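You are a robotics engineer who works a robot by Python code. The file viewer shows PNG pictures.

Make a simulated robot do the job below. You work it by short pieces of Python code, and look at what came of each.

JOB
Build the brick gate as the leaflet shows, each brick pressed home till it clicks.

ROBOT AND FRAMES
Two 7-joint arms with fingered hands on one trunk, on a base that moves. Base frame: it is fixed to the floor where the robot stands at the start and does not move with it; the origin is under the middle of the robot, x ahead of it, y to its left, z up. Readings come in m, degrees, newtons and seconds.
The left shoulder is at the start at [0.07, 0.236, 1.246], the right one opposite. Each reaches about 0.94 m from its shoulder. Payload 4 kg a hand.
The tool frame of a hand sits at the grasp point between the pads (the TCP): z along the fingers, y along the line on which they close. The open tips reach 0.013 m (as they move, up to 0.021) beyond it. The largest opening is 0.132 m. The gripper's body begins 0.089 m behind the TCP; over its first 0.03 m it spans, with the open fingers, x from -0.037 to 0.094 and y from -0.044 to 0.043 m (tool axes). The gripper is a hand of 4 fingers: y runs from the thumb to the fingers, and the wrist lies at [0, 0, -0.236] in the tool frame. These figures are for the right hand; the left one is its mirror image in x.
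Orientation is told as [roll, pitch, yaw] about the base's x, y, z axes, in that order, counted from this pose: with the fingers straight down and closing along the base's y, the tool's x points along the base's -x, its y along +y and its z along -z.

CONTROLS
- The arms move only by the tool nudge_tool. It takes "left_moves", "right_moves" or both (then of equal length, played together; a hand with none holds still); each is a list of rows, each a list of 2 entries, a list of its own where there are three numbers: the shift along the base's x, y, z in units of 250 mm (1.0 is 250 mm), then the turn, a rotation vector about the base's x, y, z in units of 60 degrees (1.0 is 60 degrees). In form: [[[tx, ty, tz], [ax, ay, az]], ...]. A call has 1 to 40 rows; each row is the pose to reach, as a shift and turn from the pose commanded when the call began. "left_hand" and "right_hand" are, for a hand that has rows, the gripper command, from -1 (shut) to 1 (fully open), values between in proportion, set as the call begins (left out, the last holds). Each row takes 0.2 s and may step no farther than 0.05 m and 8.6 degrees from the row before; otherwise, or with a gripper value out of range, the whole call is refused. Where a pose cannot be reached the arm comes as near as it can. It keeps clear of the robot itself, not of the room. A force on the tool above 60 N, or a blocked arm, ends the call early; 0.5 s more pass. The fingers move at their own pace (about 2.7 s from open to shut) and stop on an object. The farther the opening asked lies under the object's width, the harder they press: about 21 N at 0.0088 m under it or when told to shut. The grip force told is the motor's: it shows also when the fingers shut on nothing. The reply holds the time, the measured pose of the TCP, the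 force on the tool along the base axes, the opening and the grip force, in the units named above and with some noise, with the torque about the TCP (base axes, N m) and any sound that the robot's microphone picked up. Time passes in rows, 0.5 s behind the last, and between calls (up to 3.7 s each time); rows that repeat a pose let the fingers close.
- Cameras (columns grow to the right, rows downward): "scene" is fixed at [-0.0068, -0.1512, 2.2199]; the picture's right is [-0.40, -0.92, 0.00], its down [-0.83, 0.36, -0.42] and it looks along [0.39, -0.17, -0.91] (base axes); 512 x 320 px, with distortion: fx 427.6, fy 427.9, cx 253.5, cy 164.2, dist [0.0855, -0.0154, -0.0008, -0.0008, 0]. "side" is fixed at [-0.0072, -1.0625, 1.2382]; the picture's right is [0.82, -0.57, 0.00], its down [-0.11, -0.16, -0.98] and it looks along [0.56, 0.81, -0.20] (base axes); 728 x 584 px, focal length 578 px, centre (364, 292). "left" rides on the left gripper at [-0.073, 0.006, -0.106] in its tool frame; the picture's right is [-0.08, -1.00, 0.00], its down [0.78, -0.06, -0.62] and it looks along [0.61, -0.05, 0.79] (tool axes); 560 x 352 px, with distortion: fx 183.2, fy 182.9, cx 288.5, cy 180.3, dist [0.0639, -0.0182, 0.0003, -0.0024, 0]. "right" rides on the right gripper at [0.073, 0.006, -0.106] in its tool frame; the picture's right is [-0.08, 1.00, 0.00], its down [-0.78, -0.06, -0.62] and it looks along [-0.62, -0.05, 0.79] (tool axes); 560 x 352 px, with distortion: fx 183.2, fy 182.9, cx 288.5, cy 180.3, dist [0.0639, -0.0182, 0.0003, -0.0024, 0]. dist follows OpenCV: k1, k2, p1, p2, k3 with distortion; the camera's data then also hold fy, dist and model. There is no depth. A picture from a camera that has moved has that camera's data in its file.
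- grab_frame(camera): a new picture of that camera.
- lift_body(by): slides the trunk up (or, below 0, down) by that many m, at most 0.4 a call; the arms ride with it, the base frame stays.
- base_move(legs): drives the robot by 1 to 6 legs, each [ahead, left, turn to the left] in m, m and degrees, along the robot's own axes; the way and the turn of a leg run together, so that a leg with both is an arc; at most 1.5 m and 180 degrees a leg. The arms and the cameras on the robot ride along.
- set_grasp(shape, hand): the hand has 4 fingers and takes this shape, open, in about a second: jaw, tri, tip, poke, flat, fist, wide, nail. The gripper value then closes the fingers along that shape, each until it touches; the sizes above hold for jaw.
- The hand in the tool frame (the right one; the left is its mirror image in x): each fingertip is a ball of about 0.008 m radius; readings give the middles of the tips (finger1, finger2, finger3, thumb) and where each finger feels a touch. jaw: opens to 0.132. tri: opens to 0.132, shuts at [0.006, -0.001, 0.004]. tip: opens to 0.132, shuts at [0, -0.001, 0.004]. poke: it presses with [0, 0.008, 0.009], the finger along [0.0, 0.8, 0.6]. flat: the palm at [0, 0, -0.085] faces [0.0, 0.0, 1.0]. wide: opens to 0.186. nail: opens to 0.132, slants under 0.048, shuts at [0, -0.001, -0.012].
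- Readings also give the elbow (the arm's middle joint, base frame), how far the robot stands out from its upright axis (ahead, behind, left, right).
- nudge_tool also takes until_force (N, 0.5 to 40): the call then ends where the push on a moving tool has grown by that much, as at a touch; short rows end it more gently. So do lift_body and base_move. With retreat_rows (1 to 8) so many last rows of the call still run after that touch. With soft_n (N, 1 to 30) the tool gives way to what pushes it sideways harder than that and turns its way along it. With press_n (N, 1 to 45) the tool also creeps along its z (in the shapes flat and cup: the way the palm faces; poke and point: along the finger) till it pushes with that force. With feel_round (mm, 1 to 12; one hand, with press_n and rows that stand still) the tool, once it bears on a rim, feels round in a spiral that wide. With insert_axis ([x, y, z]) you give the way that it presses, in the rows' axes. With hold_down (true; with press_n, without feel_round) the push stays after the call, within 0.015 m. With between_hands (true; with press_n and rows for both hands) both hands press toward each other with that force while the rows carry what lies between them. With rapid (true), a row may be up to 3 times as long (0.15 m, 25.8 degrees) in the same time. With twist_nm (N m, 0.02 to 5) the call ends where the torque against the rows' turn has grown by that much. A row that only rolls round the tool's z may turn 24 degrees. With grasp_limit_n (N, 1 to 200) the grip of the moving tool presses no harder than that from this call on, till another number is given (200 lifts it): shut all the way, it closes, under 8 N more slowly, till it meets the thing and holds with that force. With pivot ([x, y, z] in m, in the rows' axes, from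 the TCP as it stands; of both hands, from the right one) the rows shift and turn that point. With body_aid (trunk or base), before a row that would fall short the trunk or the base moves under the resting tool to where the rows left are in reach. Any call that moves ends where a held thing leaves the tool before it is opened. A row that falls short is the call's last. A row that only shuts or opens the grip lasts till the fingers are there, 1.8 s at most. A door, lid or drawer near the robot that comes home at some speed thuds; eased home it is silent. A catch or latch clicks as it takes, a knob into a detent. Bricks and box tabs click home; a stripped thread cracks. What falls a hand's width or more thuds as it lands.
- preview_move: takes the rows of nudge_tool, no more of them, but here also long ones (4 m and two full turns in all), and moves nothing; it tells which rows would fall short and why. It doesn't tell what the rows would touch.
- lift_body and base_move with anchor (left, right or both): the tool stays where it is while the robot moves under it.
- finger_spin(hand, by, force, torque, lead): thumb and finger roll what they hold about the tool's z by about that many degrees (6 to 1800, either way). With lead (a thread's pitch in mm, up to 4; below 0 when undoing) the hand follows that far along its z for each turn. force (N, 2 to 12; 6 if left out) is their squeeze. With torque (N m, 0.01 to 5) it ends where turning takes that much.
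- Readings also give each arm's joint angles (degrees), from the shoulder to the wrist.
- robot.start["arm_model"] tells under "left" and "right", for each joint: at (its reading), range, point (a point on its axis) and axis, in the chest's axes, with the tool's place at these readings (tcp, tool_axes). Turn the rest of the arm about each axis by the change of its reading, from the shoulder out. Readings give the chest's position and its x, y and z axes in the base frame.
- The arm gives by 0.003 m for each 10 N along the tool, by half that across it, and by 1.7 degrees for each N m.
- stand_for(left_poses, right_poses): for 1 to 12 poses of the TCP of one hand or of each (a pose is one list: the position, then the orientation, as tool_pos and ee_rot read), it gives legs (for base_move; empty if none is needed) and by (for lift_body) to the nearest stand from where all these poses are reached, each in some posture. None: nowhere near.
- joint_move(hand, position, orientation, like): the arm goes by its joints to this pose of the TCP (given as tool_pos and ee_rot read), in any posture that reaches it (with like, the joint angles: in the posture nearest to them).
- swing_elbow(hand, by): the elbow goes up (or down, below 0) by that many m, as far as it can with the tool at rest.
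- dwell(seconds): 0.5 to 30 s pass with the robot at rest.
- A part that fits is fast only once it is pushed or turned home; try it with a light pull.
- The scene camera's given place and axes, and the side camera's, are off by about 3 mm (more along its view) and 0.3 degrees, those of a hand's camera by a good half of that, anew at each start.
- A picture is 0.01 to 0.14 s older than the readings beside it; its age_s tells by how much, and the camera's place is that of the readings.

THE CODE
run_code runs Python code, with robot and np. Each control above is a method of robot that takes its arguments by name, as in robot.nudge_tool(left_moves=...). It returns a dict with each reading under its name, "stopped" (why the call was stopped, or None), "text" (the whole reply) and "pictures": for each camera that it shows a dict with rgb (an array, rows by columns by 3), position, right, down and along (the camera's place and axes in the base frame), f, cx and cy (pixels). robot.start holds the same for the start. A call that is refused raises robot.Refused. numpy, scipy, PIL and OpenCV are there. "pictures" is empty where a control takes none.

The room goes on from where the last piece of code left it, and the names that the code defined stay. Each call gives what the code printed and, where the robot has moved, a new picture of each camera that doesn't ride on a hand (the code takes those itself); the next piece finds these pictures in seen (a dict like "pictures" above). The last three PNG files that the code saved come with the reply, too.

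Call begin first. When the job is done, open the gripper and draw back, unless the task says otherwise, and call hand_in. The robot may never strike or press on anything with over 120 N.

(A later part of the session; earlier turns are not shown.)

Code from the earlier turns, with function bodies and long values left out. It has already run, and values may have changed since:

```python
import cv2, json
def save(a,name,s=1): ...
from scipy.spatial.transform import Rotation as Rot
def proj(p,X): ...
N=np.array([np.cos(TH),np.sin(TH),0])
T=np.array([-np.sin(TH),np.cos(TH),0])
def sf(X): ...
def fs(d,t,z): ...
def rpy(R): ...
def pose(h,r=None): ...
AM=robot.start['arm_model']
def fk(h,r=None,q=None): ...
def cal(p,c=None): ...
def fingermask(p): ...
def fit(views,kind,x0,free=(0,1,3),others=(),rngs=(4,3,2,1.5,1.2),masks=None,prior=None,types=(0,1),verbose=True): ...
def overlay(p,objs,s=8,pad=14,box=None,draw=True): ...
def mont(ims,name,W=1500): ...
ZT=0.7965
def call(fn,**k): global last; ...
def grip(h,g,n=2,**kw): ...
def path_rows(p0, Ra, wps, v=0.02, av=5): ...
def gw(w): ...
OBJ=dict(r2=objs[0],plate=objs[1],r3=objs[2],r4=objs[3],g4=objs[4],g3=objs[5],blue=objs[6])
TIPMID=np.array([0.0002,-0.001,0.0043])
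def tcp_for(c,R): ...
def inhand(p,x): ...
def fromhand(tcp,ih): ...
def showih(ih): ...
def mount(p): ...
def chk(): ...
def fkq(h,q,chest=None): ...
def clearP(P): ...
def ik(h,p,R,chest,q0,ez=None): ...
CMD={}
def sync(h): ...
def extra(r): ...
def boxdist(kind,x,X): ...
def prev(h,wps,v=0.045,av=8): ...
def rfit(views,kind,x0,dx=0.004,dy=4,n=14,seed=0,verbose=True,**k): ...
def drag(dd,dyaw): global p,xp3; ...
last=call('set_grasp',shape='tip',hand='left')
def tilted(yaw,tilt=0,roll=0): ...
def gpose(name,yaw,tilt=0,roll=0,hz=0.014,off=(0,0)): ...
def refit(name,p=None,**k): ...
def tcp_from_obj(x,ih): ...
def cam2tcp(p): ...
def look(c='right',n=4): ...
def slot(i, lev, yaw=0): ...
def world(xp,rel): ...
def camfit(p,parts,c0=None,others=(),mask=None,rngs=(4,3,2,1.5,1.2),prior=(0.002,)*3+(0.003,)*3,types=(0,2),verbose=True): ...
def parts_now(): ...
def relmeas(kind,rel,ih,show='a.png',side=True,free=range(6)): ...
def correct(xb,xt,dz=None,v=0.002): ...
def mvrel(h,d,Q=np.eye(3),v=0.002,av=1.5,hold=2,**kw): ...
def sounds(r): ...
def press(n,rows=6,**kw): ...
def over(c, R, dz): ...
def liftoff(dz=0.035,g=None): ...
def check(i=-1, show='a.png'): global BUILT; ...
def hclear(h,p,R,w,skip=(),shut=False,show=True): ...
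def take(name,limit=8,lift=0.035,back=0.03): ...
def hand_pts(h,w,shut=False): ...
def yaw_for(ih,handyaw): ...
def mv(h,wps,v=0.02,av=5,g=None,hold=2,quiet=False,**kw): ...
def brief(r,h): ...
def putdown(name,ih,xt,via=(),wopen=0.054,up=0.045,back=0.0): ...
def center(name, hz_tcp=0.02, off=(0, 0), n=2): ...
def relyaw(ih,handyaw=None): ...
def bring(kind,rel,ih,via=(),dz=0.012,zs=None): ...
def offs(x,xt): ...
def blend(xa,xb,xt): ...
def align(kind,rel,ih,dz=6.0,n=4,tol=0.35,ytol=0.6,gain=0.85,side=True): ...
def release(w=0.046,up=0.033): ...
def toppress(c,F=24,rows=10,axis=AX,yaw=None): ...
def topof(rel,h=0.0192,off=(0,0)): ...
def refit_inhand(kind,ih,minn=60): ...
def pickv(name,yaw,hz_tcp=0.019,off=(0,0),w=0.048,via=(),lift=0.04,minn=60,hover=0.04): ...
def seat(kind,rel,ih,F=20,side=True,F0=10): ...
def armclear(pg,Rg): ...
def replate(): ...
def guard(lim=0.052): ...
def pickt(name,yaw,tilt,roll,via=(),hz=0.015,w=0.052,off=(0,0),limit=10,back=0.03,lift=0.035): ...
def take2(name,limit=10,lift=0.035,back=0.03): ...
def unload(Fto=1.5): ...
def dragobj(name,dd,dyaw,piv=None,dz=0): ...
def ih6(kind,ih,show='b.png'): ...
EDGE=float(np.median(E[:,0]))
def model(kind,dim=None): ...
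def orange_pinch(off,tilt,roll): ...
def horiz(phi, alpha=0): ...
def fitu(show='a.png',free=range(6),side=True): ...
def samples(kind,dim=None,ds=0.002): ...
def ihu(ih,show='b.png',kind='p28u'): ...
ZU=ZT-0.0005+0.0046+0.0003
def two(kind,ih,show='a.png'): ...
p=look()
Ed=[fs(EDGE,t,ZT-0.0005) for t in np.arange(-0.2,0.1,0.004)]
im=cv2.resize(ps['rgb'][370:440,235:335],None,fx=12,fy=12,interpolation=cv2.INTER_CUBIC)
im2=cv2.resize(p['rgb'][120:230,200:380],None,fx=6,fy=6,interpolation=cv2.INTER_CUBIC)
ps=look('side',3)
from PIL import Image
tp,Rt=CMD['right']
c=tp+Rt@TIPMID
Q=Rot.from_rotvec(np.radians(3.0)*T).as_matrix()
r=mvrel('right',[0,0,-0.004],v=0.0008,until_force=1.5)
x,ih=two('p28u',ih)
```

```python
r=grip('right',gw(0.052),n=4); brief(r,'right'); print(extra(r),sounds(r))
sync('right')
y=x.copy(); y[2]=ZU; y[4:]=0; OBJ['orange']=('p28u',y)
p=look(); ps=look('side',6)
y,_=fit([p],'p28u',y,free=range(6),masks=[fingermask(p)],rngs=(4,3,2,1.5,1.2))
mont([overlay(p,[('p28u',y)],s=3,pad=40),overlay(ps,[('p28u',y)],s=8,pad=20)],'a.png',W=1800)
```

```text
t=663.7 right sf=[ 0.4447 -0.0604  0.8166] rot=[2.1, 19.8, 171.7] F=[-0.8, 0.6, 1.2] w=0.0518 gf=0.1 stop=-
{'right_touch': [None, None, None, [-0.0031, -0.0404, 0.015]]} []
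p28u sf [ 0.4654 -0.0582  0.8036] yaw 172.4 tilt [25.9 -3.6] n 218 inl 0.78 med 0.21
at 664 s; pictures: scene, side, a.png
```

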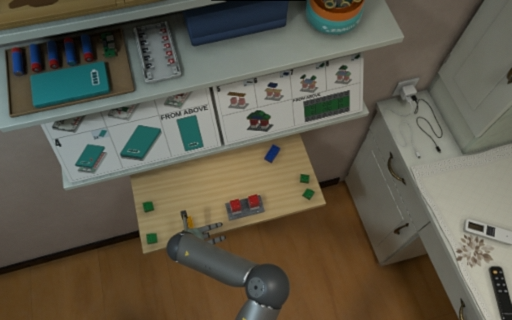

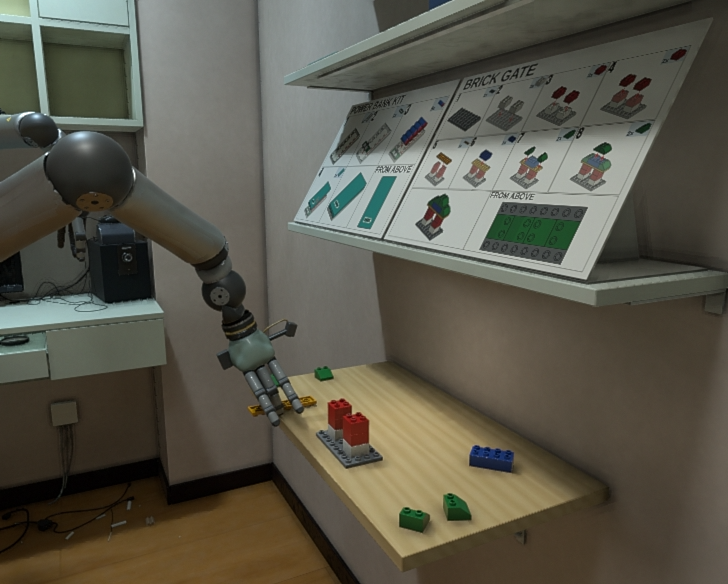

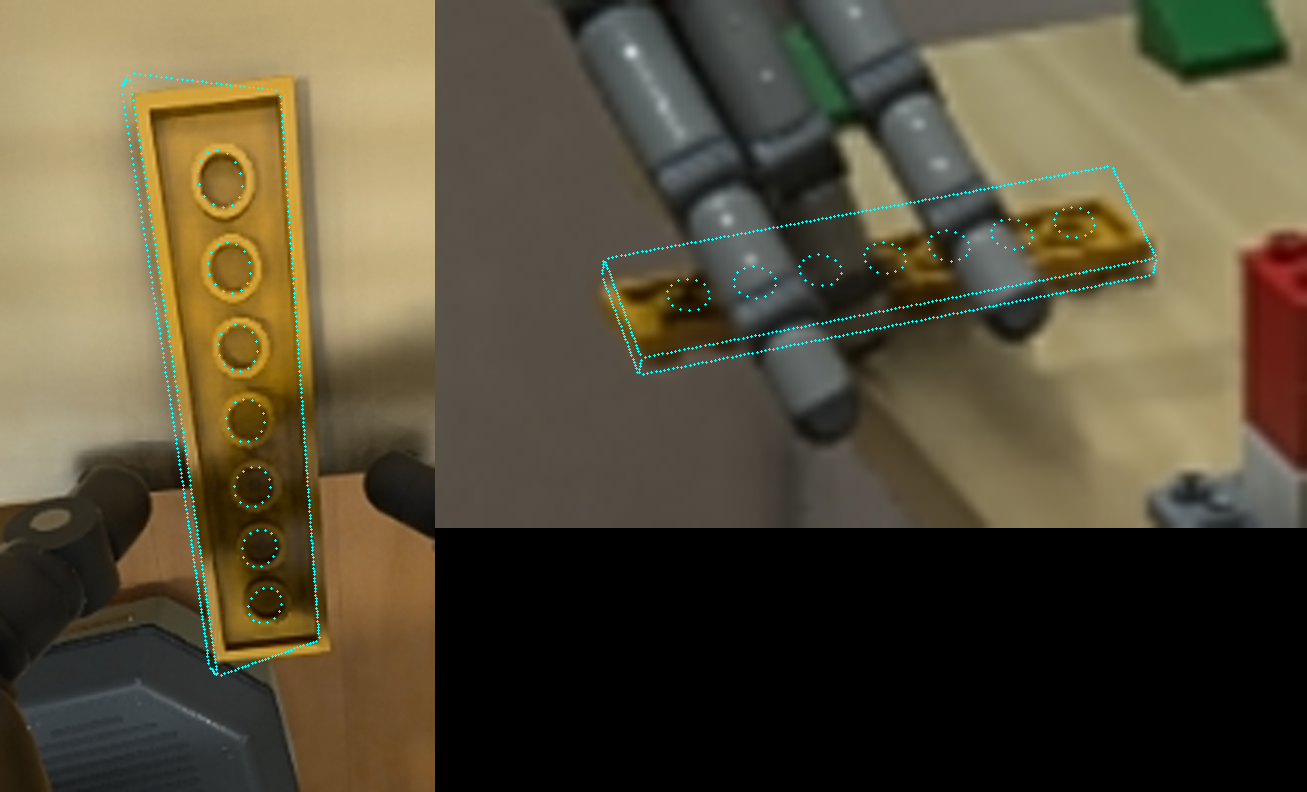

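```python
r=mvrel('right',[0,0,0.035],v=0.006)
p=look(); ps=look('side',6)
OBJ['orange']=('p28u',np.r_[fs(0.465,-0.061,ZU),172.3,0,0]); refit('orange',p,n=20,dx=0.004,dy=3); y=OBJ['orange'][1]; print(sf(y[:3]),y)
mont([overlay(p,[('p28u',y)],s=3,pad=40),overlay(ps,[('p28u',y)],s=8,pad=20)],'a.png',W=1800)
print({k:v for k,v in last.items() if k not in('pictures','text')})
```

```text
t=665.8 right sf=[ 0.4455 -0.0595  0.8511] rot=[2.1, 19.8, 171.7] F=[0.5, -0.3, 0.0] w=0.0514 gf=0.0 stop=-
   clear 0.219 q [-43.5, 134.7, 33.8, 110.3, -54.4, 3.5, -114.8] {}
p28u sf [ 0.4645 -0.0607  0.8021] yaw 172.46 tilt [0. 0.] n 243 inl 0.82 med 0.2
   moved [-0.4  0.4  0.   0.2]
[ 0.4645 -0.0607  0.8021] [  0.4516  -0.1247   0.8021 172.4619   0.       0.    ]
{'stopped': None, 'time_s': 665.8, 'left_tool_pos': [0.2101, 0.4747, 1.0506], 'left_ee_rot': [-0.1, 0.0, -0.1], 'left_force': [-0.6, -0.1, 0.7], 'left_mean force': [-0.27, 0.4, 0.11], 'left_wrist_torque': [0.03, -0.05, -0.01], 'left_gripper_width': 0.056, 'left_gripper_force': 0.1, 'left_shape': 'tip', 'left_fingertips': [[-0.0229, 0.1031, -0.013], [-0.0004, 0.036, 0.005], [0.0235, 0.1033, -0.0115], [0.0001, -0.0378, 0.0039]], 'left_joint angles': [163.2, 47.5, -123.1, 128.0, -84.7, 50.9, -111.5], 'left_elbow': [0.0101, 0.697, 1.3292], 'right_tool_pos': [0.4329, -0.1209, 0.8511], 'right_ee_rot': [2.1, 19.8, 171.7], 'right_force': [0.5, -0.3, 0.0], 'right_mean force': [0.21, 0.04, 0.14], 'right_wrist_torque': [-0.01, 0.01, 0.02], 'right_gripper_width': 0.0514, 'right_gripper_force': 0.0, 'right_shape': 'tip', 'right_fingertips': [[0.0232, 0.1032, -0.0117], [0.0, 0.0342, 0.005], [-0.0228, 0.1019, -0.0121], [0.0003, -0.0359, 0.0037]], 'right_joint angles': [-43.5, 134.7, 33.8, 110.3, -54.4, 3.5, -114.8], 'right_elbow': [0.1165, -0.2444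, 1.2568], "right joints allow a turn about the tool's z of": [290.0, -60.0], 'trunk travel left (down, up)': [-0.57, 0.37], 'robot x, y, heading': [-0.1512, 0.2181, -0.1], 'stands out': [0.636, 0.288, 0.553, 0.555], 'chest position': [-0.1468, 0.224, 1.0908], 'chest axes': [[1.0, -0.0016, -0.0028], [0.0016, 1.0, 0.0002], [0.0028, -0.0002, 1.0]]}
at 666 s; pictures: scene, side, a.png
```

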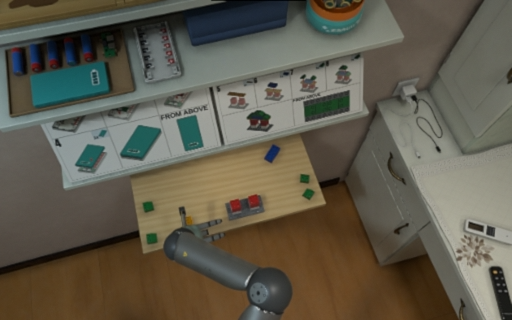

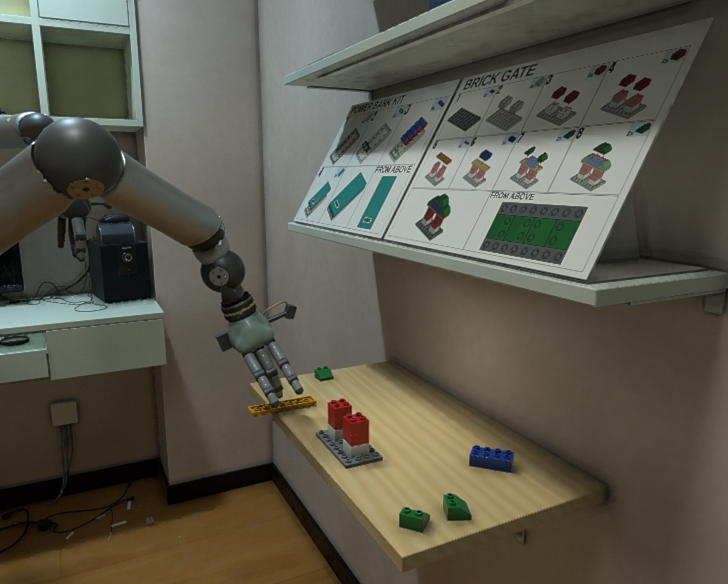

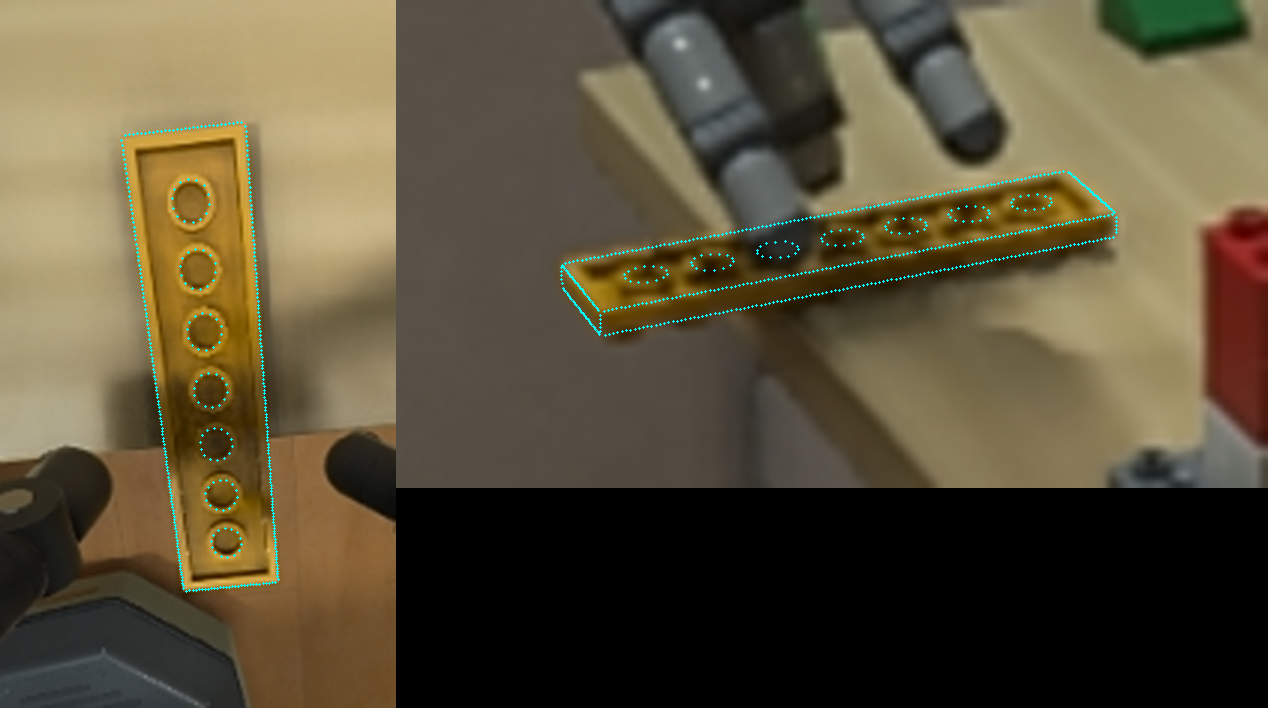

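```python
print(AM['right']['range'])
chest=np.array(last['chest position']); qn=np.array(last['right_joint angles'])
pA=fs(0.33,-0.06,0.97); RA=tilted(172,35)
qa,e,P=ik('right',pA,RA,chest,qn); print('A',qa.round(),e)
for d,z in((0.33,0.97),(0.33,0.90),(0.36,0.806),(0.431,0.806),(0.431,0.85)):
  for phi,q7 in((0,115),(-90,25),(-180,-65)):
    qb,e,P=ik('right',fs(d,-0.06,z),horiz(phi),chest,np.array([-11,38,-18,116,33,-19,q7])); print(d,z,phi,qb.round(),round(e,3),'elbow',sf(P[3]).round(2))
```

```text
[[-66.0, 170.0], [-23.0, 147.0], [-147.0, 147.0], [2.0, 144.0], [-84.0, 84.0], [-115.0, 115.0], [-172.0, 172.0]]
A [ -14.  116.   37.  142.  -72.   -2. -104.] 2.3121529949655884e-06
0.33 0.97 0 [ 19.  78. -80. 144.  84. -21. 113.] 4.569 elbow [ 0.01 -0.34  1.  ]
0.33 0.97 -90 [ 19.  78. -79. 144.  84. -21.  23.] 4.568 elbow [ 0.01 -0.34  1.  ]
0.33 0.97 -180 [ 19.  78. -80. 144.  84. -21. -67.] 4.567 elbow [ 0.01 -0.34  1.  ]
0.33 0.9 0 [  3.  71. -68. 144.  84. -21. 106.] 0.964 elbow [-0.01 -0.33  0.95]
0.33 0.9 -90 [  3.  71. -68. 144.  84. -21.  16.] 0.963 elbow [-0.01 -0.33  0.95]
0.33 0.9 -180 [  3.  71. -68. 144.  84. -21. -74.] 0.963 elbow [-0.01 -0.33  0.95]
0.36 0.806 0 [-26.  48. -27. 129.  53. -14. 111.] 0.0 elbow [-0.12 -0.28  0.86]
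0.36 0.806 -90 [-26.  48. -27. 129.  53. -14.  21.] 0.0 elbow [-0.12 -0.28  0.86]
0.36 0.806 -180 [-26.  48. -27. 129.  53. -14. -69.] 0.0 elbow [-0.12 -0.28  0.86]
0.431 0.806 0 [-17.  41. -20. 121.  39. -17. 114.] 0.0 elbow [-0.1  -0.24  0.82]
0.431 0.806 -90 [-17.  40. -20. 121.  38. -17.  24.] 0.0 elbow [-0.1  -0.24  0.82]
0.431 0.806 -180 [-17.  40. -19. 121.  38. -17. -66.] 0.0 elbow [-0.1  -0.24  0.82]
0.431 0.85 0 [-17.  43. -17. 127.  38. -24. 113.] 0.0 elbow [-0.09 -0.25  0.83]
0.431 0.85 -90 [-17.  43. -17. 127.  38. -24.  23.] 0.0 elbow [-0.09 -0.25  0.83]
0.431 0.85 -180 [-17.  43. -17. 127.  38. -24. -67.] 0.0 elbow [-0.09 -0.25  0.83]
at 666 s; pictures: none, as the robot has not moved
```

```python
ch2=chest+[-0.18,0,0]
pB=fs(0.30,-0.085,0.87)
qb,e,P=ik('right',pB,horiz(0),ch2,np.array([-11,38,-18,116,33,-19,115])); print(qb.round(),e)
for s in np.linspace(0,1,11):
    P,Rr=fkq('right',qn+(qb-qn)*s,ch2); H=hand_pts('right',0.052); X=H[:,:3]@Rr.T+P[-1]
    print(round(s,1),'tcp',sf(P[-1]).round(2),'wrist',sf(P[5]).round(2),'elbow',sf(P[3]).round(2),'max depth',(X@N+H[:,3]).max().round(3))
```

```text
[ -8.  41. -16. 122.  31. -28. 116.] 2.349464927507509e-05
0.0 tcp [ 0.26 -0.08  0.85] wrist [ 0.18 -0.07  1.08] elbow [-0.03 -0.25  1.26] max depth 0.322
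0.1 tcp [ 0.28 -0.1   0.85] wrist [ 0.18 -0.12  1.06] elbow [-0.06 -0.29  1.24] max depth 0.311
0.2 tcp [ 0.29 -0.12  0.85] wrist [ 0.16 -0.16  1.05] elbow [-0.1  -0.33  1.21] max depth 0.324
0.3 tcp [ 0.29 -0.12  0.85] wrist [ 0.15 -0.19  1.02] elbow [-0.13 -0.36  1.17] max depth 0.334
0.4 tcp [ 0.3  -0.13  0.85] wrist [ 0.13 -0.21  0.99] elbow [-0.16 -0.38  1.12] max depth 0.336
0.5 tcp [ 0.31 -0.13  0.86] wrist [ 0.11 -0.21  0.97] elbow [-0.18 -0.39  1.07] max depth 0.331
0.6 tcp [ 0.31 -0.13  0.86] wrist [ 0.1  -0.21  0.94] elbow [-0.2  -0.38  1.02] max depth 0.324
0.7 tcp [ 0.31 -0.12  0.87] wrist [ 0.09 -0.19  0.91] elbow [-0.22 -0.37  0.97] max depth 0.325
0.8 tcp [ 0.31 -0.12  0.87] wrist [ 0.08 -0.16  0.89] elbow [-0.23 -0.34  0.91] max depth 0.325
0.9 tcp [ 0.3  -0.1   0.87] wrist [ 0.07 -0.13  0.88] elbow [-0.23 -0.31  0.87] max depth 0.321
1.0 tcp [ 0.3  -0.09  0.87] wrist [ 0.06 -0.09  0.87] elbow [-0.23 -0.27  0.82] max depth 0.313
at 666 s; pictures: none, as the robot has not moved
```

```python
r=call('base_move',legs=[[-0.18,0,0]]); print(r['stopped'],r['robot x, y, heading'],r['stands out']); CMD.clear()
r=call('dwell',seconds=0.5); brief(r,'right')
r=call('joint_move',hand='right',position=pB.tolist(),orientation=[float(a) for a in rpy(horiz(0,0.5))],like=qb.tolist()); CMD.clear(); brief(r,'right'); print(r['right_joint angles'],extra(r),r['chest position'],r['stands out'])
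print(np.degrees(Rot.from_matrix(pose('right')[1]@horiz(0).T).as_rotvec()))
```

```text
None [-0.3338, 0.226, -0.3] [0.637, 0.288, 0.553, 0.554]
t=668.5 right sf=[ 0.2642 -0.0862  0.8506] rot=[2.2, 19.4, 171.6] F=[0.2, 0.6, -0.1] w=0.0514 gf=0.1 stop=-
t=678.0 right sf=[ 0.3009 -0.085   0.8703] rot=[9.1, 89.2, -178.9] F=[-0.6, 0.9, 1.2] w=0.0516 gf=0.2 stop=-
[108.6, -12.9, 146.0, 121.8, 54.2, -97.1, -107.7] {} [-0.3284, 0.2249, 1.0903] [0.64, 0.288, 0.554, 0.46]
[-0.0154  0.7999 -0.    ]
at 678 s; pictures: scene, side
```

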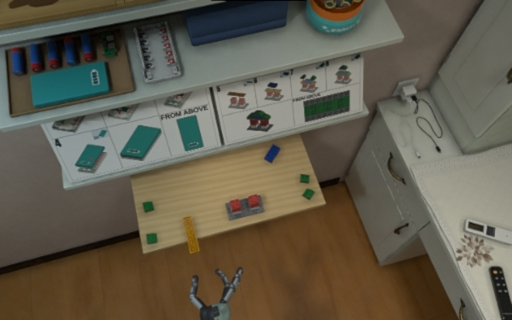

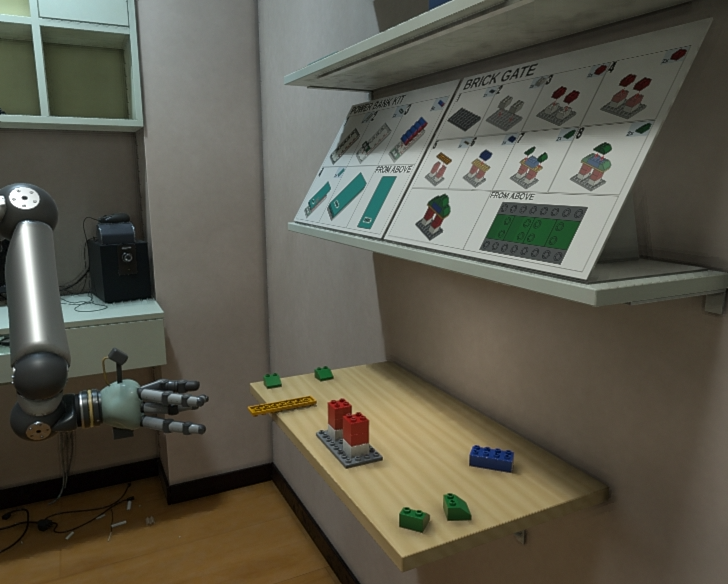

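```python
print(last['text']); print(sf(fk('right')).round(2))
def prev(h,wps,v=0.04,av=8):
    p0,Ra=pose(h); ps=path_rows(p0,Ra,wps,v,av)
    pp=ps if len(ps)<=40 else [ps[i] for i in np.linspace(0,len(ps)-1,40).round().astype(int)]
    return robot.preview_move(**{h+'_moves':[[((p-p0)/0.25).tolist(),(Rot.from_matrix(R@Ra.T).as_rotvec()/np.radians(60)).tolist()] for p,R in pp]})['text']
G=fs(0.431,-0.061,0.8055)
print(prev('right',[(G-0.05*N,horiz(0)),(G,horiz(0))]))
print(prev('right',[(G,horiz(0)),(G+[0,0,0.03],horiz(0)),(G+[0,0,0.03],horiz(90)),(G+[0,0,0.03],horiz(180))]))
print(prev('right',[(G,horiz(0)),(G+[0,0,0.03],horiz(0)),(G+[0,0,0.03],horiz(-90)),(G+[0,0,0.03],horiz(-180))]))
```

```text
time_s: 678.0
left_tool_pos: [0.0285, 0.4741, 1.0501]
left_ee_rot: [-0.2, -0.1, -0.2]
left_force: [-0.3, -0.8, -0.3]
left_wrist_torque: [0.0, 0.01, 0.01]
left_gripper_width: 0.056
left_gripper_force: 0.1
left_shape: tip
left_fingertips: [[-0.0229, 0.1031, -0.013], [-0.0004, 0.036, 0.005], [0.0235, 0.1033, -0.0115], [0.0001, -0.0378, 0.0039]]
left_joint angles: [163.2, 47.6, -123.1, 128.2, -84.5, 50.8, -111.4]
left_elbow: [-0.1708, 0.698, 1.3297]
right_tool_pos: [0.2861, -0.126, 0.8703]
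right_ee_rot: [9.1, 89.2, -178.9]
right_force: [-0.6, 0.9, 1.2]
right_wrist_torque: [-0.02, -0.05, 0.0]
right_gripper_width: 0.0516
right_gripper_force: 0.2
right_shape: tip
right_fingertips: [[0.0232, 0.1032, -0.0117], [0.0, 0.0342, 0.005], [-0.0228, 0.1019, -0.0121], [0.0003, -0.0359, 0.0037]]
right_joint angles: [108.6, -12.9, 146.0, 121.8, 54.2, -97.1, -107.7]
right_elbow: [0.0676, 0.0467, 1.1753]
trunk travel left (down, up): [-0.57, 0.37]
robot x, y, heading: [-0.3337, 0.226, -0.3]
stands out: [0.64, 0.288, 0.554, 0.46]
chest position: [-0.3284, 0.2249, 1.0903]
chest axes: [[1.0, -0.0029, -0.0029], [0.0029, 1.0, -0.0005], [0.0029, 0.0005, 1.0]]
[[-0.27  0.03  1.09]
 [-0.26 -0.04  1.09]
 [-0.17 -0.01  1.12]
 [ 0.06  0.06  1.18]
 [ 0.07 -0.11  0.95]
 [ 0.06 -0.08  0.87]
 [ 0.12 -0.08  0.87]
 [ 0.3  -0.08  0.87]]
right hand would fall short: row 3, 4, 5, 6 (row 3: joint 3, 5 at its end (1 is at the shoulder); short by 0.025 m and 0.0 degrees; another posture of the arm reaches the last pose; with body_aid the robot looks for a place from which the rows are in reach)
right fingertips at the last pose, as now bent (base frame): [[0.391, -0.221, 0.828], [0.418, -0.155, 0.805], [0.391, -0.22, 0.782], [0.426, -0.085, 0.805]]
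right hand would fall short: row 3, 4, 5, 6, 7, 8, 9, 10, 11, 12, 13, 14, 15, 16, 17, 18, 19, 20, 21, 22, 23, 24, 25, 26, 27, 28, 29 (row 3: joint 3, 5 at its end (1 is at the shoulder); short by 0.039 m and 0.0 degrees; another posture of the arm reaches the last pose; with body_aid the robot looks for a place from which the rows are in reach)
right fingertips at the last pose, as now bent (base frame): [[0.42, -0.017, 0.812], [0.427, -0.087, 0.835], [0.42, -0.018, 0.858], [0.416, -0.157, 0.835]]
right hand would fall short: row 3, 4, 5, 6, 7, 8, 9, 10, 11, 12, 13, 14, 15, 16, 17, 18, 19, 20, 21, 22, 23, 24, 25, 26, 27, 28, 29 (row 3: joint 3, 5 at its end (1 is at the shoulder); short by 0.039 m and 0.0 degrees; another posture of the arm reaches the last pose; with body_aid the robot looks for a place from which the rows are in reach)
right fingertips at the last pose, as now bent (base frame): [[0.42, -0.017, 0.812], [0.427, -0.087, 0.835], [0.42, -0.018, 0.858], [0.416, -0.157, 0.835]]
at 678 s; pictures: scene, side
```

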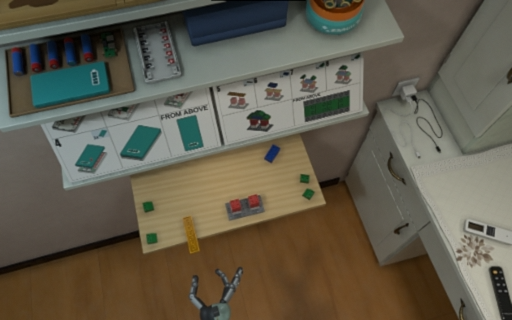

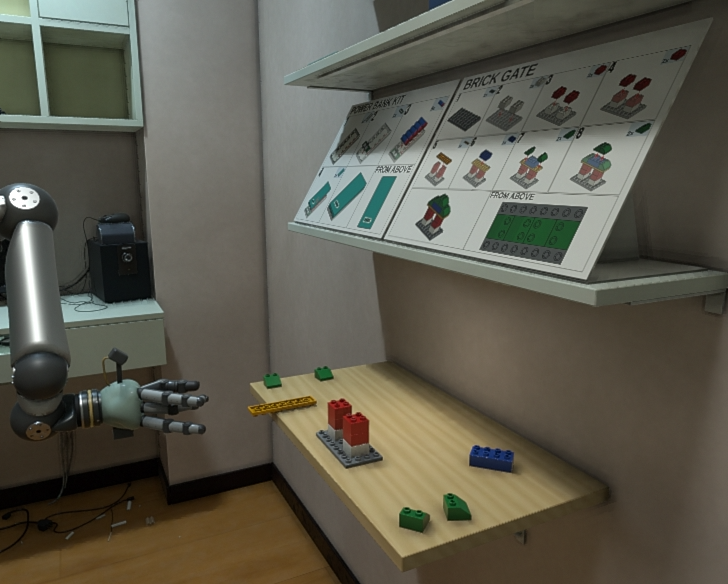

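```python
chest=np.array(last['chest position']); qn=np.array(last['right_joint angles'])
for s in np.linspace(0,1,11):
    P,Rr=fkq('right',qn+(qb-qn)*s,chest); H=hand_pts('right',0.052); X=H[:,:3]@Rr.T+P[-1]
    print(round(s,1),'tcp',sf(P[-1]).round(2),'wrist',sf(P[5]).round(2),'elbow',sf(P[3]).round(2),'max depth',(X@N+H[:,3]).max().round(3))
rg=np.array(AM['right']['range'])
for dx in (0,0.07,0.14):
  for dy in (0,-0.1,0.1):
    for dz in (0,-0.1,-0.2):
        best=None
        for ez in np.arange(-0.1,0.35,0.05):
            q,e,P=ik('right',G,horiz(0),chest+[dx,dy,dz],qn,ez=ez)
            m=np.minimum(q-rg[:,0],rg[:,1]-q).min()
            if e<0.02 and (best is None or m>best[0]): best=(m,q)
        print(dx,dy,dz,None if best is None else (round(best[0]),best[1].round()))
```

```text
0.0 tcp [ 0.3  -0.08  0.87] wrist [ 0.06 -0.08  0.88] elbow [0.06 0.06 1.18] max depth 0.312
0.1 tcp [ 0.25 -0.23  0.81] wrist [ 0.02 -0.19  0.86] elbow [0.08 0.02 1.11] max depth 0.268
0.2 tcp [ 0.17 -0.37  0.8 ] wrist [-0.03 -0.29  0.89] elbow [ 0.09 -0.01  1.05] max depth 0.199
0.3 tcp [ 0.09 -0.49  0.84] wrist [-0.07 -0.35  0.95] elbow [ 0.08 -0.05  0.99] max depth 0.127
0.4 tcp [ 0.04 -0.57  0.93] wrist [-0.09 -0.39  1.02] elbow [ 0.05 -0.09  0.94] max depth 0.078
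0.5 tcp [ 0.03 -0.59  1.05] wrist [-0.07 -0.38  1.09] elbow [ 0.02 -0.12  0.89] max depth 0.08
0.6 tcp [ 0.08 -0.56  1.15] wrist [-0.02 -0.35  1.14] elbow [-0.03 -0.15  0.86] max depth 0.13
0.7 tcp [ 0.17 -0.48  1.19] wrist [ 0.04 -0.29  1.14] elbow [-0.07 -0.18  0.83] max depth 0.214
0.8 tcp [ 0.27 -0.36  1.16] wrist [ 0.09 -0.21  1.09] elbow [-0.13 -0.21  0.82] max depth 0.304
0.9 tcp [ 0.32 -0.22  1.04] wrist [ 0.11 -0.14  0.99] elbow [-0.18 -0.24  0.81] max depth 0.349
1.0 tcp [ 0.3  -0.08  0.87] wrist [ 0.06 -0.08  0.87] elbow [-0.23 -0.27  0.82] max depth 0.311
0 0 0 (0, array([ 85., -23., 146.,  86., -59., -57.,   1.]))
0 0 -0.1 None
0 0 -0.2 None
0 -0.1 0 None
0 -0.1 -0.1 None
0 -0.1 -0.2 None
0 0.1 0 (7, array([ 76., -16., 130.,  80., -55., -58.,  12.]))
0 0.1 -0.1 (6, array([102., -14., 141.,  96., -27., -71., -23.]))
0 0.1 -0.2 (10, array([119., -13., 137., 103.,  14., -67., -61.]))
0.07 0 0 None
0.07 0 -0.1 None
0.07 0 -0.2 None
0.07 -0.1 0 None
0.07 -0.1 -0.1 None
0.07 -0.1 -0.2 None
0.07 0.1 0 None
0.07 0.1 -0.1 (7, array([ 110.,    2.,  140.,  106.,   64.,  -81., -117.]))
0.07 0.1 -0.2 (9, array([119., -14., 128., 115.,  42., -76., -80.]))
0.14 0 0 (4, array([  94.,  -13.,  143.,  112.,   68., -105., -118.]))
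0.14 0 -0.1 (6, array([ 111.,  -17.,  141.,  126.,   59.,  -96., -106.]))
0.14 0 -0.2 (2, array([131., -21., 142., 134.,  45., -83., -94.]))
0.14 -0.1 0 None
0.14 -0.1 -0.1 None
0.14 -0.1 -0.2 None
0.14 0.1 0 (11, array([  84.,   -8.,  126.,  104.,   73., -104., -107.]))
0.14 0.1 -0.1 (8, array([101., -15., 126., 120.,  44., -96., -78.]))
0.14 0.1 -0.2 (1, array([120., -14., 146., 127., -49., -90.,  -5.]))
at 678 s; pictures: none, as the robot has not moved
```

```python
r=call('lift_body',by=0.15); CMD.clear(); brief(r,'right')
chest=np.array(last['chest position']); pB2=fs(0.29,-0.10,1.01)
qo,e,P=ik('right',pB2,tilted(172,30),chest,np.array([-43.5,134.7,33.8,110.3,-54.4,3.5,-114.8])); print(qo.round(),e)
qb,e,P=ik('right',pB2,horiz(0),chest,np.array([-8,41,-16,122,31,-28,116])); print(qb.round(),e)
try:
    r=call('joint_move',hand='right',position=pB2.tolist(),orientation=[float(a) for a in rpy(tilted(172,30))],like=[float(a) for a in qo]); CMD.clear(); brief(r,'right'); print(r['right_joint angles'],extra(r),r['chest position'],r['stands out'])
except robot.Refused as e: print('refused',e)
```

```text
t=680.4 right sf=[ 0.3006 -0.0841  1.0201] rot=[11.9, 89.2, -176.3] F=[-0.7, -0.7, -0.3] w=0.0516 gf=0.0 stop=-
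[ -42.  128.   32.  113.  -49.   -7. -120.] 8.075646069906402e-07
[-12.  43. -14. 123.  31. -26. 118.] 6.314666981656169e-07
refused it found no way there; nothing moved
at 680 s; pictures: scene, side
```

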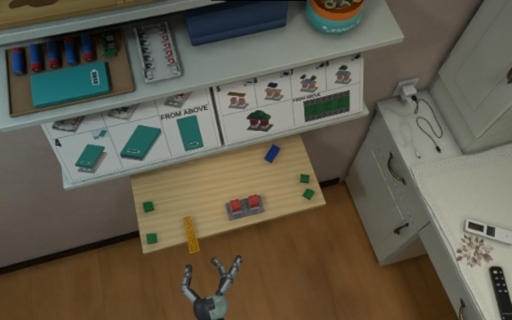

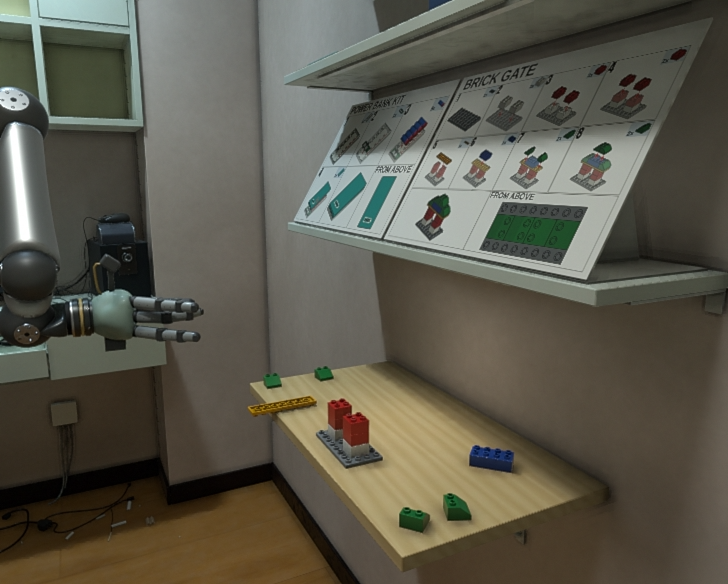

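```python
qn=np.array(last['right_joint angles']); chest=np.array(last['chest position'])
print(np.array(AM['right']['axis']).round(2)); print(np.array(AM['right']['point']).round(3), AM['right']['at'])
# self-motion curve at the present pose
def selfmotion(q,p,R,chest,sgn,n=80,step=4):
    out=[q.copy()]; prevd=None
    for i in range(n):
        def f(q):
            P,Rr=fkq('right',q,chest); return np.r_[(P[-1]-p)*100,Rot.from_matrix(Rr@R.T).as_rotvec()*20]
        J=np.array([(f(q+np.eye(7)[k]*0.01)-f(q))/0.01 for k in range(7)]).T
        d=np.linalg.svd(J)[2][-1]; d=d*(sgn if prevd is None else np.sign(d@prevd)); prevd=d
        q=q+d*step
        for _ in range(3): q=q-np.linalg.pinv(J)@f(q)
        out.append(q.copy())
    return np.array(out)
for sg in (1,-1):
    S=selfmotion(qn,*pose('right'),chest,sg,n=100,step=6)
    for q in S[::8]: print(sg,q.round(),sf(fkq('right',q,chest)[0][3]).round(2),'' if ((q>=rg[:,0])&(q<=rg[:,1])).all() else 'X')
```

```text
[[ 0.   -1.    0.  ]
 [-1.    0.    0.04]
 [ 0.02 -0.9   0.43]
 [-0.12  0.43  0.89]
 [ 0.56 -0.72  0.42]
 [ 0.79  0.62  0.  ]
 [ 0.   -0.   -1.  ]]
[[ 0.066 -0.16   0.001]
 [ 0.066 -0.233  0.001]
 [ 0.068 -0.327  0.046]
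 [ 0.103 -0.544  0.155]
 [ 0.351 -0.412  0.126]
 [ 0.371 -0.438  0.054]
 [ 0.372 -0.438 -0.001]] [-2.41, 115.68, 9.05, 123.26, -80.2, 24.53, 38.04]
1 [ 109.  -13.  146.  122.   54.  -97. -108.] [0.06 0.06 1.33] 
1 [117.  -2. 162. 123.  15. -94. -89.] [0.06 0.   1.37] X
1 [118.   9. 176. 123. -24. -94. -68.] [ 0.06 -0.06  1.38] X
1 [114.  22. 192. 121. -62. -98. -49.] [ 0.07 -0.13  1.35] X
1 [ 103.   39.  214.  117.  -96. -106.  -37.] [ 0.05 -0.21  1.28] X
1 [  82.   51.  246.  114. -119. -117.  -38.] [ 0.01 -0.26  1.19] X
1 [  56.   54.  282.  112. -134. -125.  -44.] [-0.03 -0.28  1.12] X
1 [  32.   46.  317.  110. -149. -133.  -54.] [-0.07 -0.26  1.03] X
1 [  18.   26.  349.  109. -168. -140.  -70.] [-0.11 -0.17  0.95] X
1 [  20.    0.  377.  109. -190. -141.  -89.] [-0.11 -0.04  0.92] X
1 [  34.  -21.  406.  110. -211. -133. -107.] [-0.07  0.08  0.98] X
1 [  56.  -30.  438.  113. -231. -123. -119.] [-0.01  0.14  1.07] X
1 [  81.  -28.  470.  116. -253. -111. -124.] [0.04 0.13 1.18] X
-1 [ 109.  -13.  146.  122.   54.  -97. -108.] [0.06 0.06 1.33] 
-1 [  94.  -22.  127.  118.   90. -104. -122.] [0.06 0.11 1.24] X
-1 [  71.  -30.   98.  114.  117. -115. -123.] [0.02 0.14 1.14] X
-1 [  46.  -28.   65.  112.  137. -127. -115.] [-0.04  0.12  1.03] X
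-1 [  27.  -14.   34.  110.  157. -137. -101.] [-0.09  0.04  0.95] X
-1 [  18.   10.    6.  109.  179. -142.  -81.] [-0.11 -0.09  0.93] X
-1 [  22.   35.  -23.  109.  200. -138.  -62.] [-0.1  -0.21  0.98] X
-1 [  40.   50.  -57.  111.  217. -130.  -49.] [-0.05 -0.27  1.07] X
-1 [  66.   54.  -93.  113.  232. -122.  -41.] [-0.01 -0.28  1.15] X
-1 [  91.   47. -127.  115.  248. -113.  -37.] [ 0.03 -0.25  1.23] X
-1 [ 108.   32. -156.  119.  276. -102.  -40.] [ 0.06 -0.18  1.31] X
-1 [ 117.   17. -174.  122.  313.  -96.  -56.] [ 0.07 -0.1   1.36] X
-1 [ 118.    5. -189.  123.  352.  -94.  -76.] [ 0.06 -0.03  1.38] X
at 680 s; pictures: none, as the robot has not moved
```

```python
from scipy.optimize import least_squares
def planq(q0,q1,chest,n=8,pc=None,wp=40):
    pc=fs(0.22,-0.18,1.08) if pc is None else pc
    Q0=np.array([q0+(q1-q0)*s for s in np.linspace(0,1,n+1)[1:-1]])
    def res(u):
        Q=np.r_[[q0],u.reshape(-1,7),[q1]]; o=[(np.diff(Q,axis=0)*[1,1,1,1,1,1,0.5]).ravel()/10]
        for q in Q[1:-1]:
            P,_=fkq('right',q,chest); o.append((P[-1]-pc)*wp*0.3); o.append([max(0,P[-1]@N-0.29)*100])
        return np.concatenate(o)
    lo=np.tile(rg[:,0]+8,n-1); hi=np.tile(rg[:,1]-8,n-1)
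    s=least_squares(res,np.clip(Q0.ravel(),lo+.1,hi-.1),bounds=(lo,hi),max_nfev=30)
    return np.r_[[q0],s.x.reshape(-1,7),[q1]]
Q=planq(qn,qb,chest)
for q in Q:
    P,Rr=fkq('right',q,chest); print(q.round(),'tcp',sf(P[-1]).round(2),'wrist',sf(P[5]).round(2),'elbow',sf(P[3]).round(2),'z',sf(Rr[:,2]).round(1))
print(sf(chest))
```

```text
[ 109.  -13.  146.  122.   54.  -97. -108.] tcp [ 0.3  -0.08  1.02] wrist [ 0.06 -0.08  1.03] elbow [0.06 0.06 1.33] z [ 1.  0. -0.]
[  94.  -15.  120.  123.   52. -101.  -79.] tcp [ 0.27 -0.21  1.04] wrist [ 0.03 -0.2   1.04] elbow [0.07 0.07 1.25] z [ 1.  -0.1 -0. ]
[  76.  -15.   95.  123.   51. -101.  -51.] tcp [ 0.26 -0.28  1.06] wrist [ 0.02 -0.27  1.09] elbow [0.07 0.06 1.16] z [ 1.  -0.  -0.1]
[ 58. -15.  70. 124.  48. -98. -23.] tcp [ 0.26 -0.28  1.08] wrist [ 0.03 -0.27  1.15] elbow [0.03 0.06 1.07] z [ 1.  -0.  -0.3]
[ 39. -13.  47. 126.  45. -90.   5.] tcp [ 0.27 -0.25  1.08] wrist [ 0.06 -0.23  1.18] elbow [-0.03  0.05  0.99] z [ 0.9 -0.1 -0.4]
[ 23.  -5.  27. 129.  42. -77.  34.] tcp [ 0.27 -0.25  1.08] wrist [ 0.07 -0.18  1.18] elbow [-0.1  -0.01  0.93] z [ 0.9 -0.3 -0.4]
[  8.   9.  11. 130.  39. -61.  62.] tcp [ 0.28 -0.23  1.09] wrist [ 0.07 -0.13  1.15] elbow [-0.17 -0.09  0.91] z [ 0.9 -0.4 -0.3]
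[ -4.  26.  -1. 128.  36. -44.  90.] tcp [ 0.29 -0.18  1.08] wrist [ 0.07 -0.11  1.09] elbow [-0.23 -0.19  0.93] z [ 0.9 -0.3 -0.1]
[-12.  43. -14. 123.  31. -26. 118.] tcp [ 0.29 -0.1   1.01] wrist [ 0.05 -0.1   1.01] elbow [-0.25 -0.28  0.98] z [ 1. -0. -0.]
[-0.3549  0.1763  1.2398]
at 680 s; pictures: none, as the robot has not moved
```

```python
def jstep(q,tol=25):
    P,Rr=fkq('right',q,np.array(last['chest position']))
    r=call('joint_move',hand='right',position=P[-1].tolist(),orientation=[float(a) for a in rpy(Rr)],like=[float(a) for a in q]); CMD.clear()
    qq=np.array(r['right_joint angles']); print(r['time_s'],qq,sf(r['right_tool_pos']),r['stopped'],sounds(r)); return np.abs(qq-q).max()<tol
for q in Q[1:]:
    try:
        if not jstep(q): print('departed'); break
    except robot.Refused as e: print('refused',e); break
```

```text
681.8 [  94.8  -15.6  120.5  123.9   50.8 -100.3  -78.3] [ 0.2695 -0.2138  1.0379] None []
683.2 [  76.2  -15.8   94.6  123.5   49.8 -101.8  -49.4] [ 0.2537 -0.2781  1.0637] None []
684.6 [ 56.9 -15.4  69.1 124.5  48.4 -98.3 -22.3] [ 0.2588 -0.2808  1.077 ] None []
refused it found no way there; nothing moved
at 685 s; pictures: scene, side
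```

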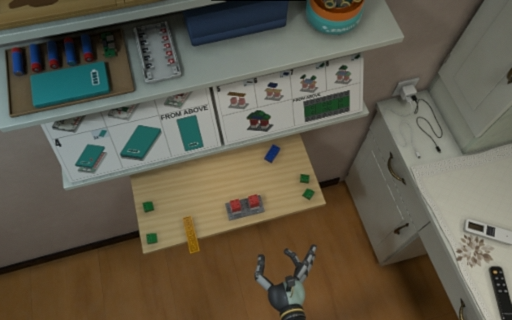

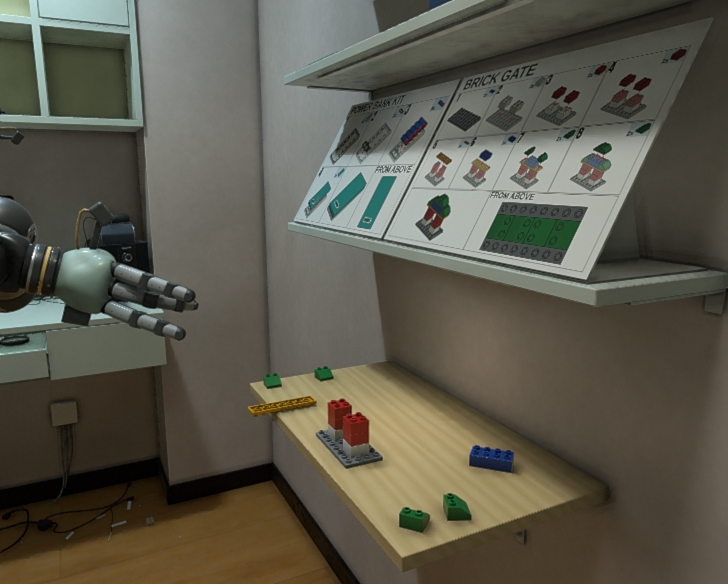

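```python
qn=np.array(last['right_joint angles'])
for sg in (1,-1):
    S=selfmotion(qn,*pose('right'),chest,sg,n=40,step=5)
    for q in S[::5]: print(sg,q.round(),sf(fkq('right',q,chest)[0][3]).round(2),'' if ((q>=rg[:,0])&(q<=rg[:,1])).all() else 'X')
r=call('swing_elbow',hand='right',by=-0.15); print(r['text'][:300]); print(r['right_joint angles'],sf(r['right_elbow']),extra(r)); CMD.clear()
```

```text
1 [ 57. -15.  69. 124.  48. -98. -22.] [0.03 0.06 1.06] 
1 [ 64. -19.  80. 125.  29. -96. -14.] [0.04 0.08 1.1 ] 
1 [ 72. -20.  90. 125.   9. -96.  -5.] [0.05 0.09 1.14] 
1 [ 79. -19. 100. 125. -10. -96.   5.] [0.06 0.09 1.17] 
1 [ 85. -17. 110. 125. -30. -96.  14.] [0.07 0.07 1.2 ] 
1 [ 92. -12. 119. 124. -49. -98.  23.] [0.08 0.05 1.24] 
1 [  98.   -6.  128.  122.  -69. -101.   32.] [0.09 0.02 1.27] 
1 [ 105.    2.  137.  121.  -88. -105.   38.] [ 0.08 -0.03  1.31] X
1 [ 113.   13.  147.  118. -106. -111.   40.] [ 0.07 -0.09  1.35] X
-1 [ 57. -15.  69. 124.  48. -98. -22.] [0.03 0.06 1.06] 
-1 [  50.  -10.   60.  123.   68. -100.  -31.] [0.01 0.03 1.03] 
-1 [  42.   -3.   51.  121.   87. -105.  -37.] [-0.01 -0.02  1.  ] X
-1 [  33.    7.   41.  119.  105. -111.  -40.] [-0.04 -0.08  0.97] X
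-1 [  25.   18.   30.  117.  120. -118.  -38.] [-0.08 -0.15  0.96] X
-1 [  17.   32.   20.  115.  134. -126.  -33.] [-0.12 -0.22  0.97] X
-1 [  12.   46.    9.  114.  148. -132.  -25.] [-0.14 -0.28  1.01] X
-1 [  10.   60.   -3.  112.  160. -137.  -16.] [-0.15 -0.33  1.07] X
-1 [  15.   72.  -20.  112.  170. -139.   -8.] [-0.15 -0.36  1.13] X
time_s: 685.9
left_tool_pos: [0.0292, 0.4742, 1.1997]
left_ee_rot: [-0.2, -0.1, -0.2]
left_force: [-0.5, -0.2, -0.1]
left_wrist_torque: [-0.01, 0.01, 0.03]
left_gripper_width: 0.056
left_gripper_force: 0.1
left_shape: tip
left_fingertips: [[-0.0229, 0.1031, -0.013], [-0.0004, 0.036, 0.005], [0.0235,
[44.8, -5.7, 53.5, 122.1, 79.3, -103.3, -33.9] [-0.0058 -0.0025  1.0046] {'right hand out of reach, approached as far as the arm can': 'row 1'}
at 686 s; pictures: scene, side
```

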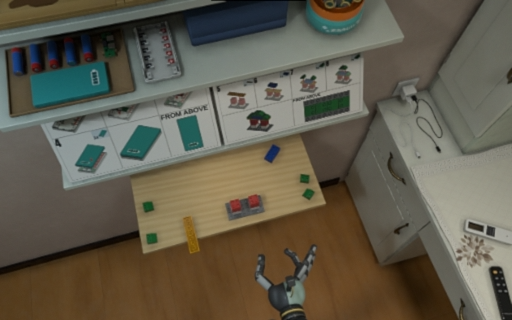

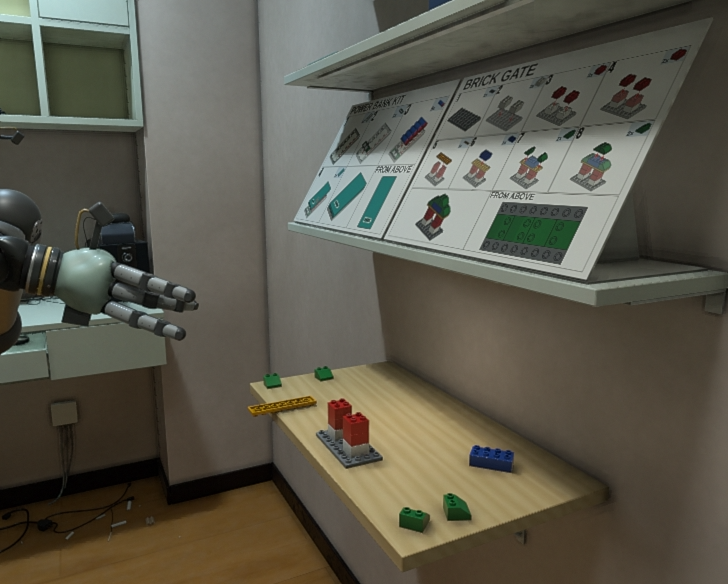

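```python
for q in Q[4:7]:
    P,Rr=fkq('right',q,chest)
    try:
        r=mv('right',[(P[-1],Rr)],v=0.02,av=4); print('   plan',q.round(),'elbow',sf(r['right_elbow']))
    except RuntimeError as e: print(e); break
```

```text
t=687.4 right sf=[ 0.2694 -0.2545  1.0758] rot=[-2.7, 65.1, 162.2] F=[-0.7, -0.1, -0.3] w=0.0516 gf=0.0 stop=-
   clear 0.314 q [35.3, -5.5, 37.3, 125.4, 68.1, -92.5, -5.0] {}
   plan [ 39. -13.  47. 126.  45. -90.   5.] elbow [-0.0428 -0.0037  0.9706]
t=689.1 right sf=[ 0.2731 -0.2438  1.082 ] rot=[6.2, 65.6, 160.9] F=[-0.3, 0.0, 0.2] w=0.0516 gf=0.1 stop=-
   clear 0.311 q [31.8, -8.9, 28.3, 127.9, 67.9, -76.1, 2.0] {}
   plan [ 23.  -5.  27. 129.  42. -77.  34.] elbow [-0.0595  0.015   0.9635]
t=691.5 right sf=[ 0.28   -0.2268  1.0887] rot=[19.4, 74.2, 167.6] F=[0.3, -0.5, 0.1] w=0.0516 gf=0.0 stop=-
   clear 0.303 q [13.1, -3.9, 17.5, 130.3, 36.2, -59.7, 48.9] {}
   plan [  8.   9.  11. 130.  39. -61.  62.] elbow [-0.1545 -0.0203  0.9089]
at 692 s; pictures: scene, side
```

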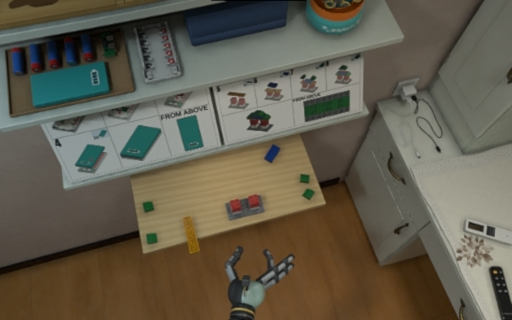

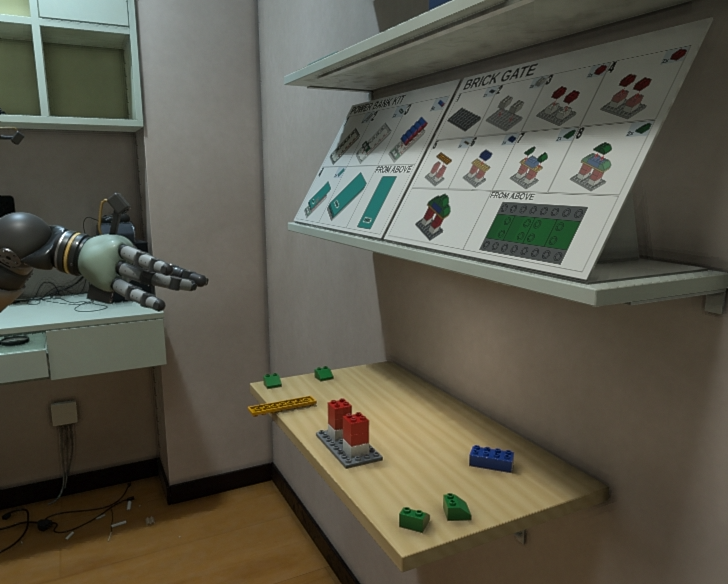

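```python
r=mv('right',[(fs(0.28,-0.07,0.93),horiz(0))],v=0.02,av=4); print('elbow',sf(r['right_elbow']),r['chest position'])
print(prev('right',[(G-0.12*N,horiz(0)),(G,horiz(0)),(G+[0,0,0.03],horiz(0)),(G+[0,0,0.03],horiz(-90)),(G+[0,0,0.03],horiz(-180))]))
chest=np.array(last['chest position']); qn=np.array(last['right_joint angles'])
for dx in (0,0.05,0.1):
  for dz in (0,-0.05,-0.1,-0.15):
    print(dx,dz,[ik('right',g,horiz(0),chest+[dx,0,dz],qn)[0].round() for g in (G-0.07*N,G)])
```

```text
t=694.8 right sf=[ 0.2811 -0.0686  0.9295] rot=[-95.2, 89.9, 76.8] F=[-0.5, 0.1, 0.0] w=0.0516 gf=0.0 stop=-
   clear 0.352 q [-12.6, -9.3, 18.3, 115.0, -12.4, -10.7, 87.7] {}
elbow [-0.3085 -0.009   0.8989] [-0.3289, 0.2242, 1.2404]
right hand would fall short: row 32 (row 32: the arm would meet the robot's body; short by 0.0 m and 77.0 degrees; another posture of the arm reaches the last pose; with body_aid the robot looks for a place from which the rows are in reach)
right fingertips at the last pose, as now bent (base frame): [[0.42, -0.017, 0.813], [0.427, -0.088, 0.836], [0.42, -0.018, 0.859], [0.416, -0.157, 0.836]]
0 0 [array([  2.,  -5.,  18.,  80., -10.,   9.,  84.]), array([14., -1., 17., 65., -8., 11., 84.])]
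0 -0.05 [array([  0.,  -6.,  18.,  90., -10.,   1.,  84.]), array([12., -3., 17., 76., -8.,  3., 84.])]
0 -0.1 [array([-0., -5., 16., 98., -8., -7., 87.]), array([10.,  2.,  9., 85., -2., -5., 91.])]
0 -0.15 [array([  0.,  -4.,  14., 105.,  -7., -15.,  88.]), array([ 11.,   2.,  10.,  92.,  -2., -13.,  91.])]
0.05 0 [array([ -6.,  -6.,  19.,  88., -11.,   8.,  85.]), array([ 5., -3., 17., 76., -9.,  9., 85.])]
0.05 -0.05 [array([ -7.,  -7.,  19.,  98., -11.,   1.,  86.]), array([  4.,  -4.,  18.,  86., -10.,   1.,  85.])]
0.05 -0.1 [array([ -8.,  -8.,  18., 106., -11.,  -7.,  87.]), array([ 2., -1., 14., 94., -6., -7., 89.])]
0.05 -0.15 [array([ -7.,  -7.,  17., 113., -10., -15.,  88.]), array([  3.,   0.,  12., 102.,  -4., -14.,  91.])]
0.1 0 [array([-14.,  -7.,  20.,  95., -13.,   9.,  86.]), array([ -3.,  -5.,  19.,  85., -11.,   8.,  85.])]
0.1 -0.05 [array([-15.,  -9.,  20., 105., -13.,   2.,  87.]), array([ -4.,  -5.,  19.,  94., -11.,   0.,  86.])]
0.1 -0.1 [array([-16.,  -9.,  19., 113., -13.,  -6.,  88.]), array([ -4.,  -6.,  19., 103., -12.,  -7.,  87.])]
0.1 -0.15 [array([-15.,  -9.,  19., 121., -13., -14.,  90.]), array([ -4.,  -6.,  18., 110., -11., -15.,  89.])]
at 695 s; pictures: scene, side
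```

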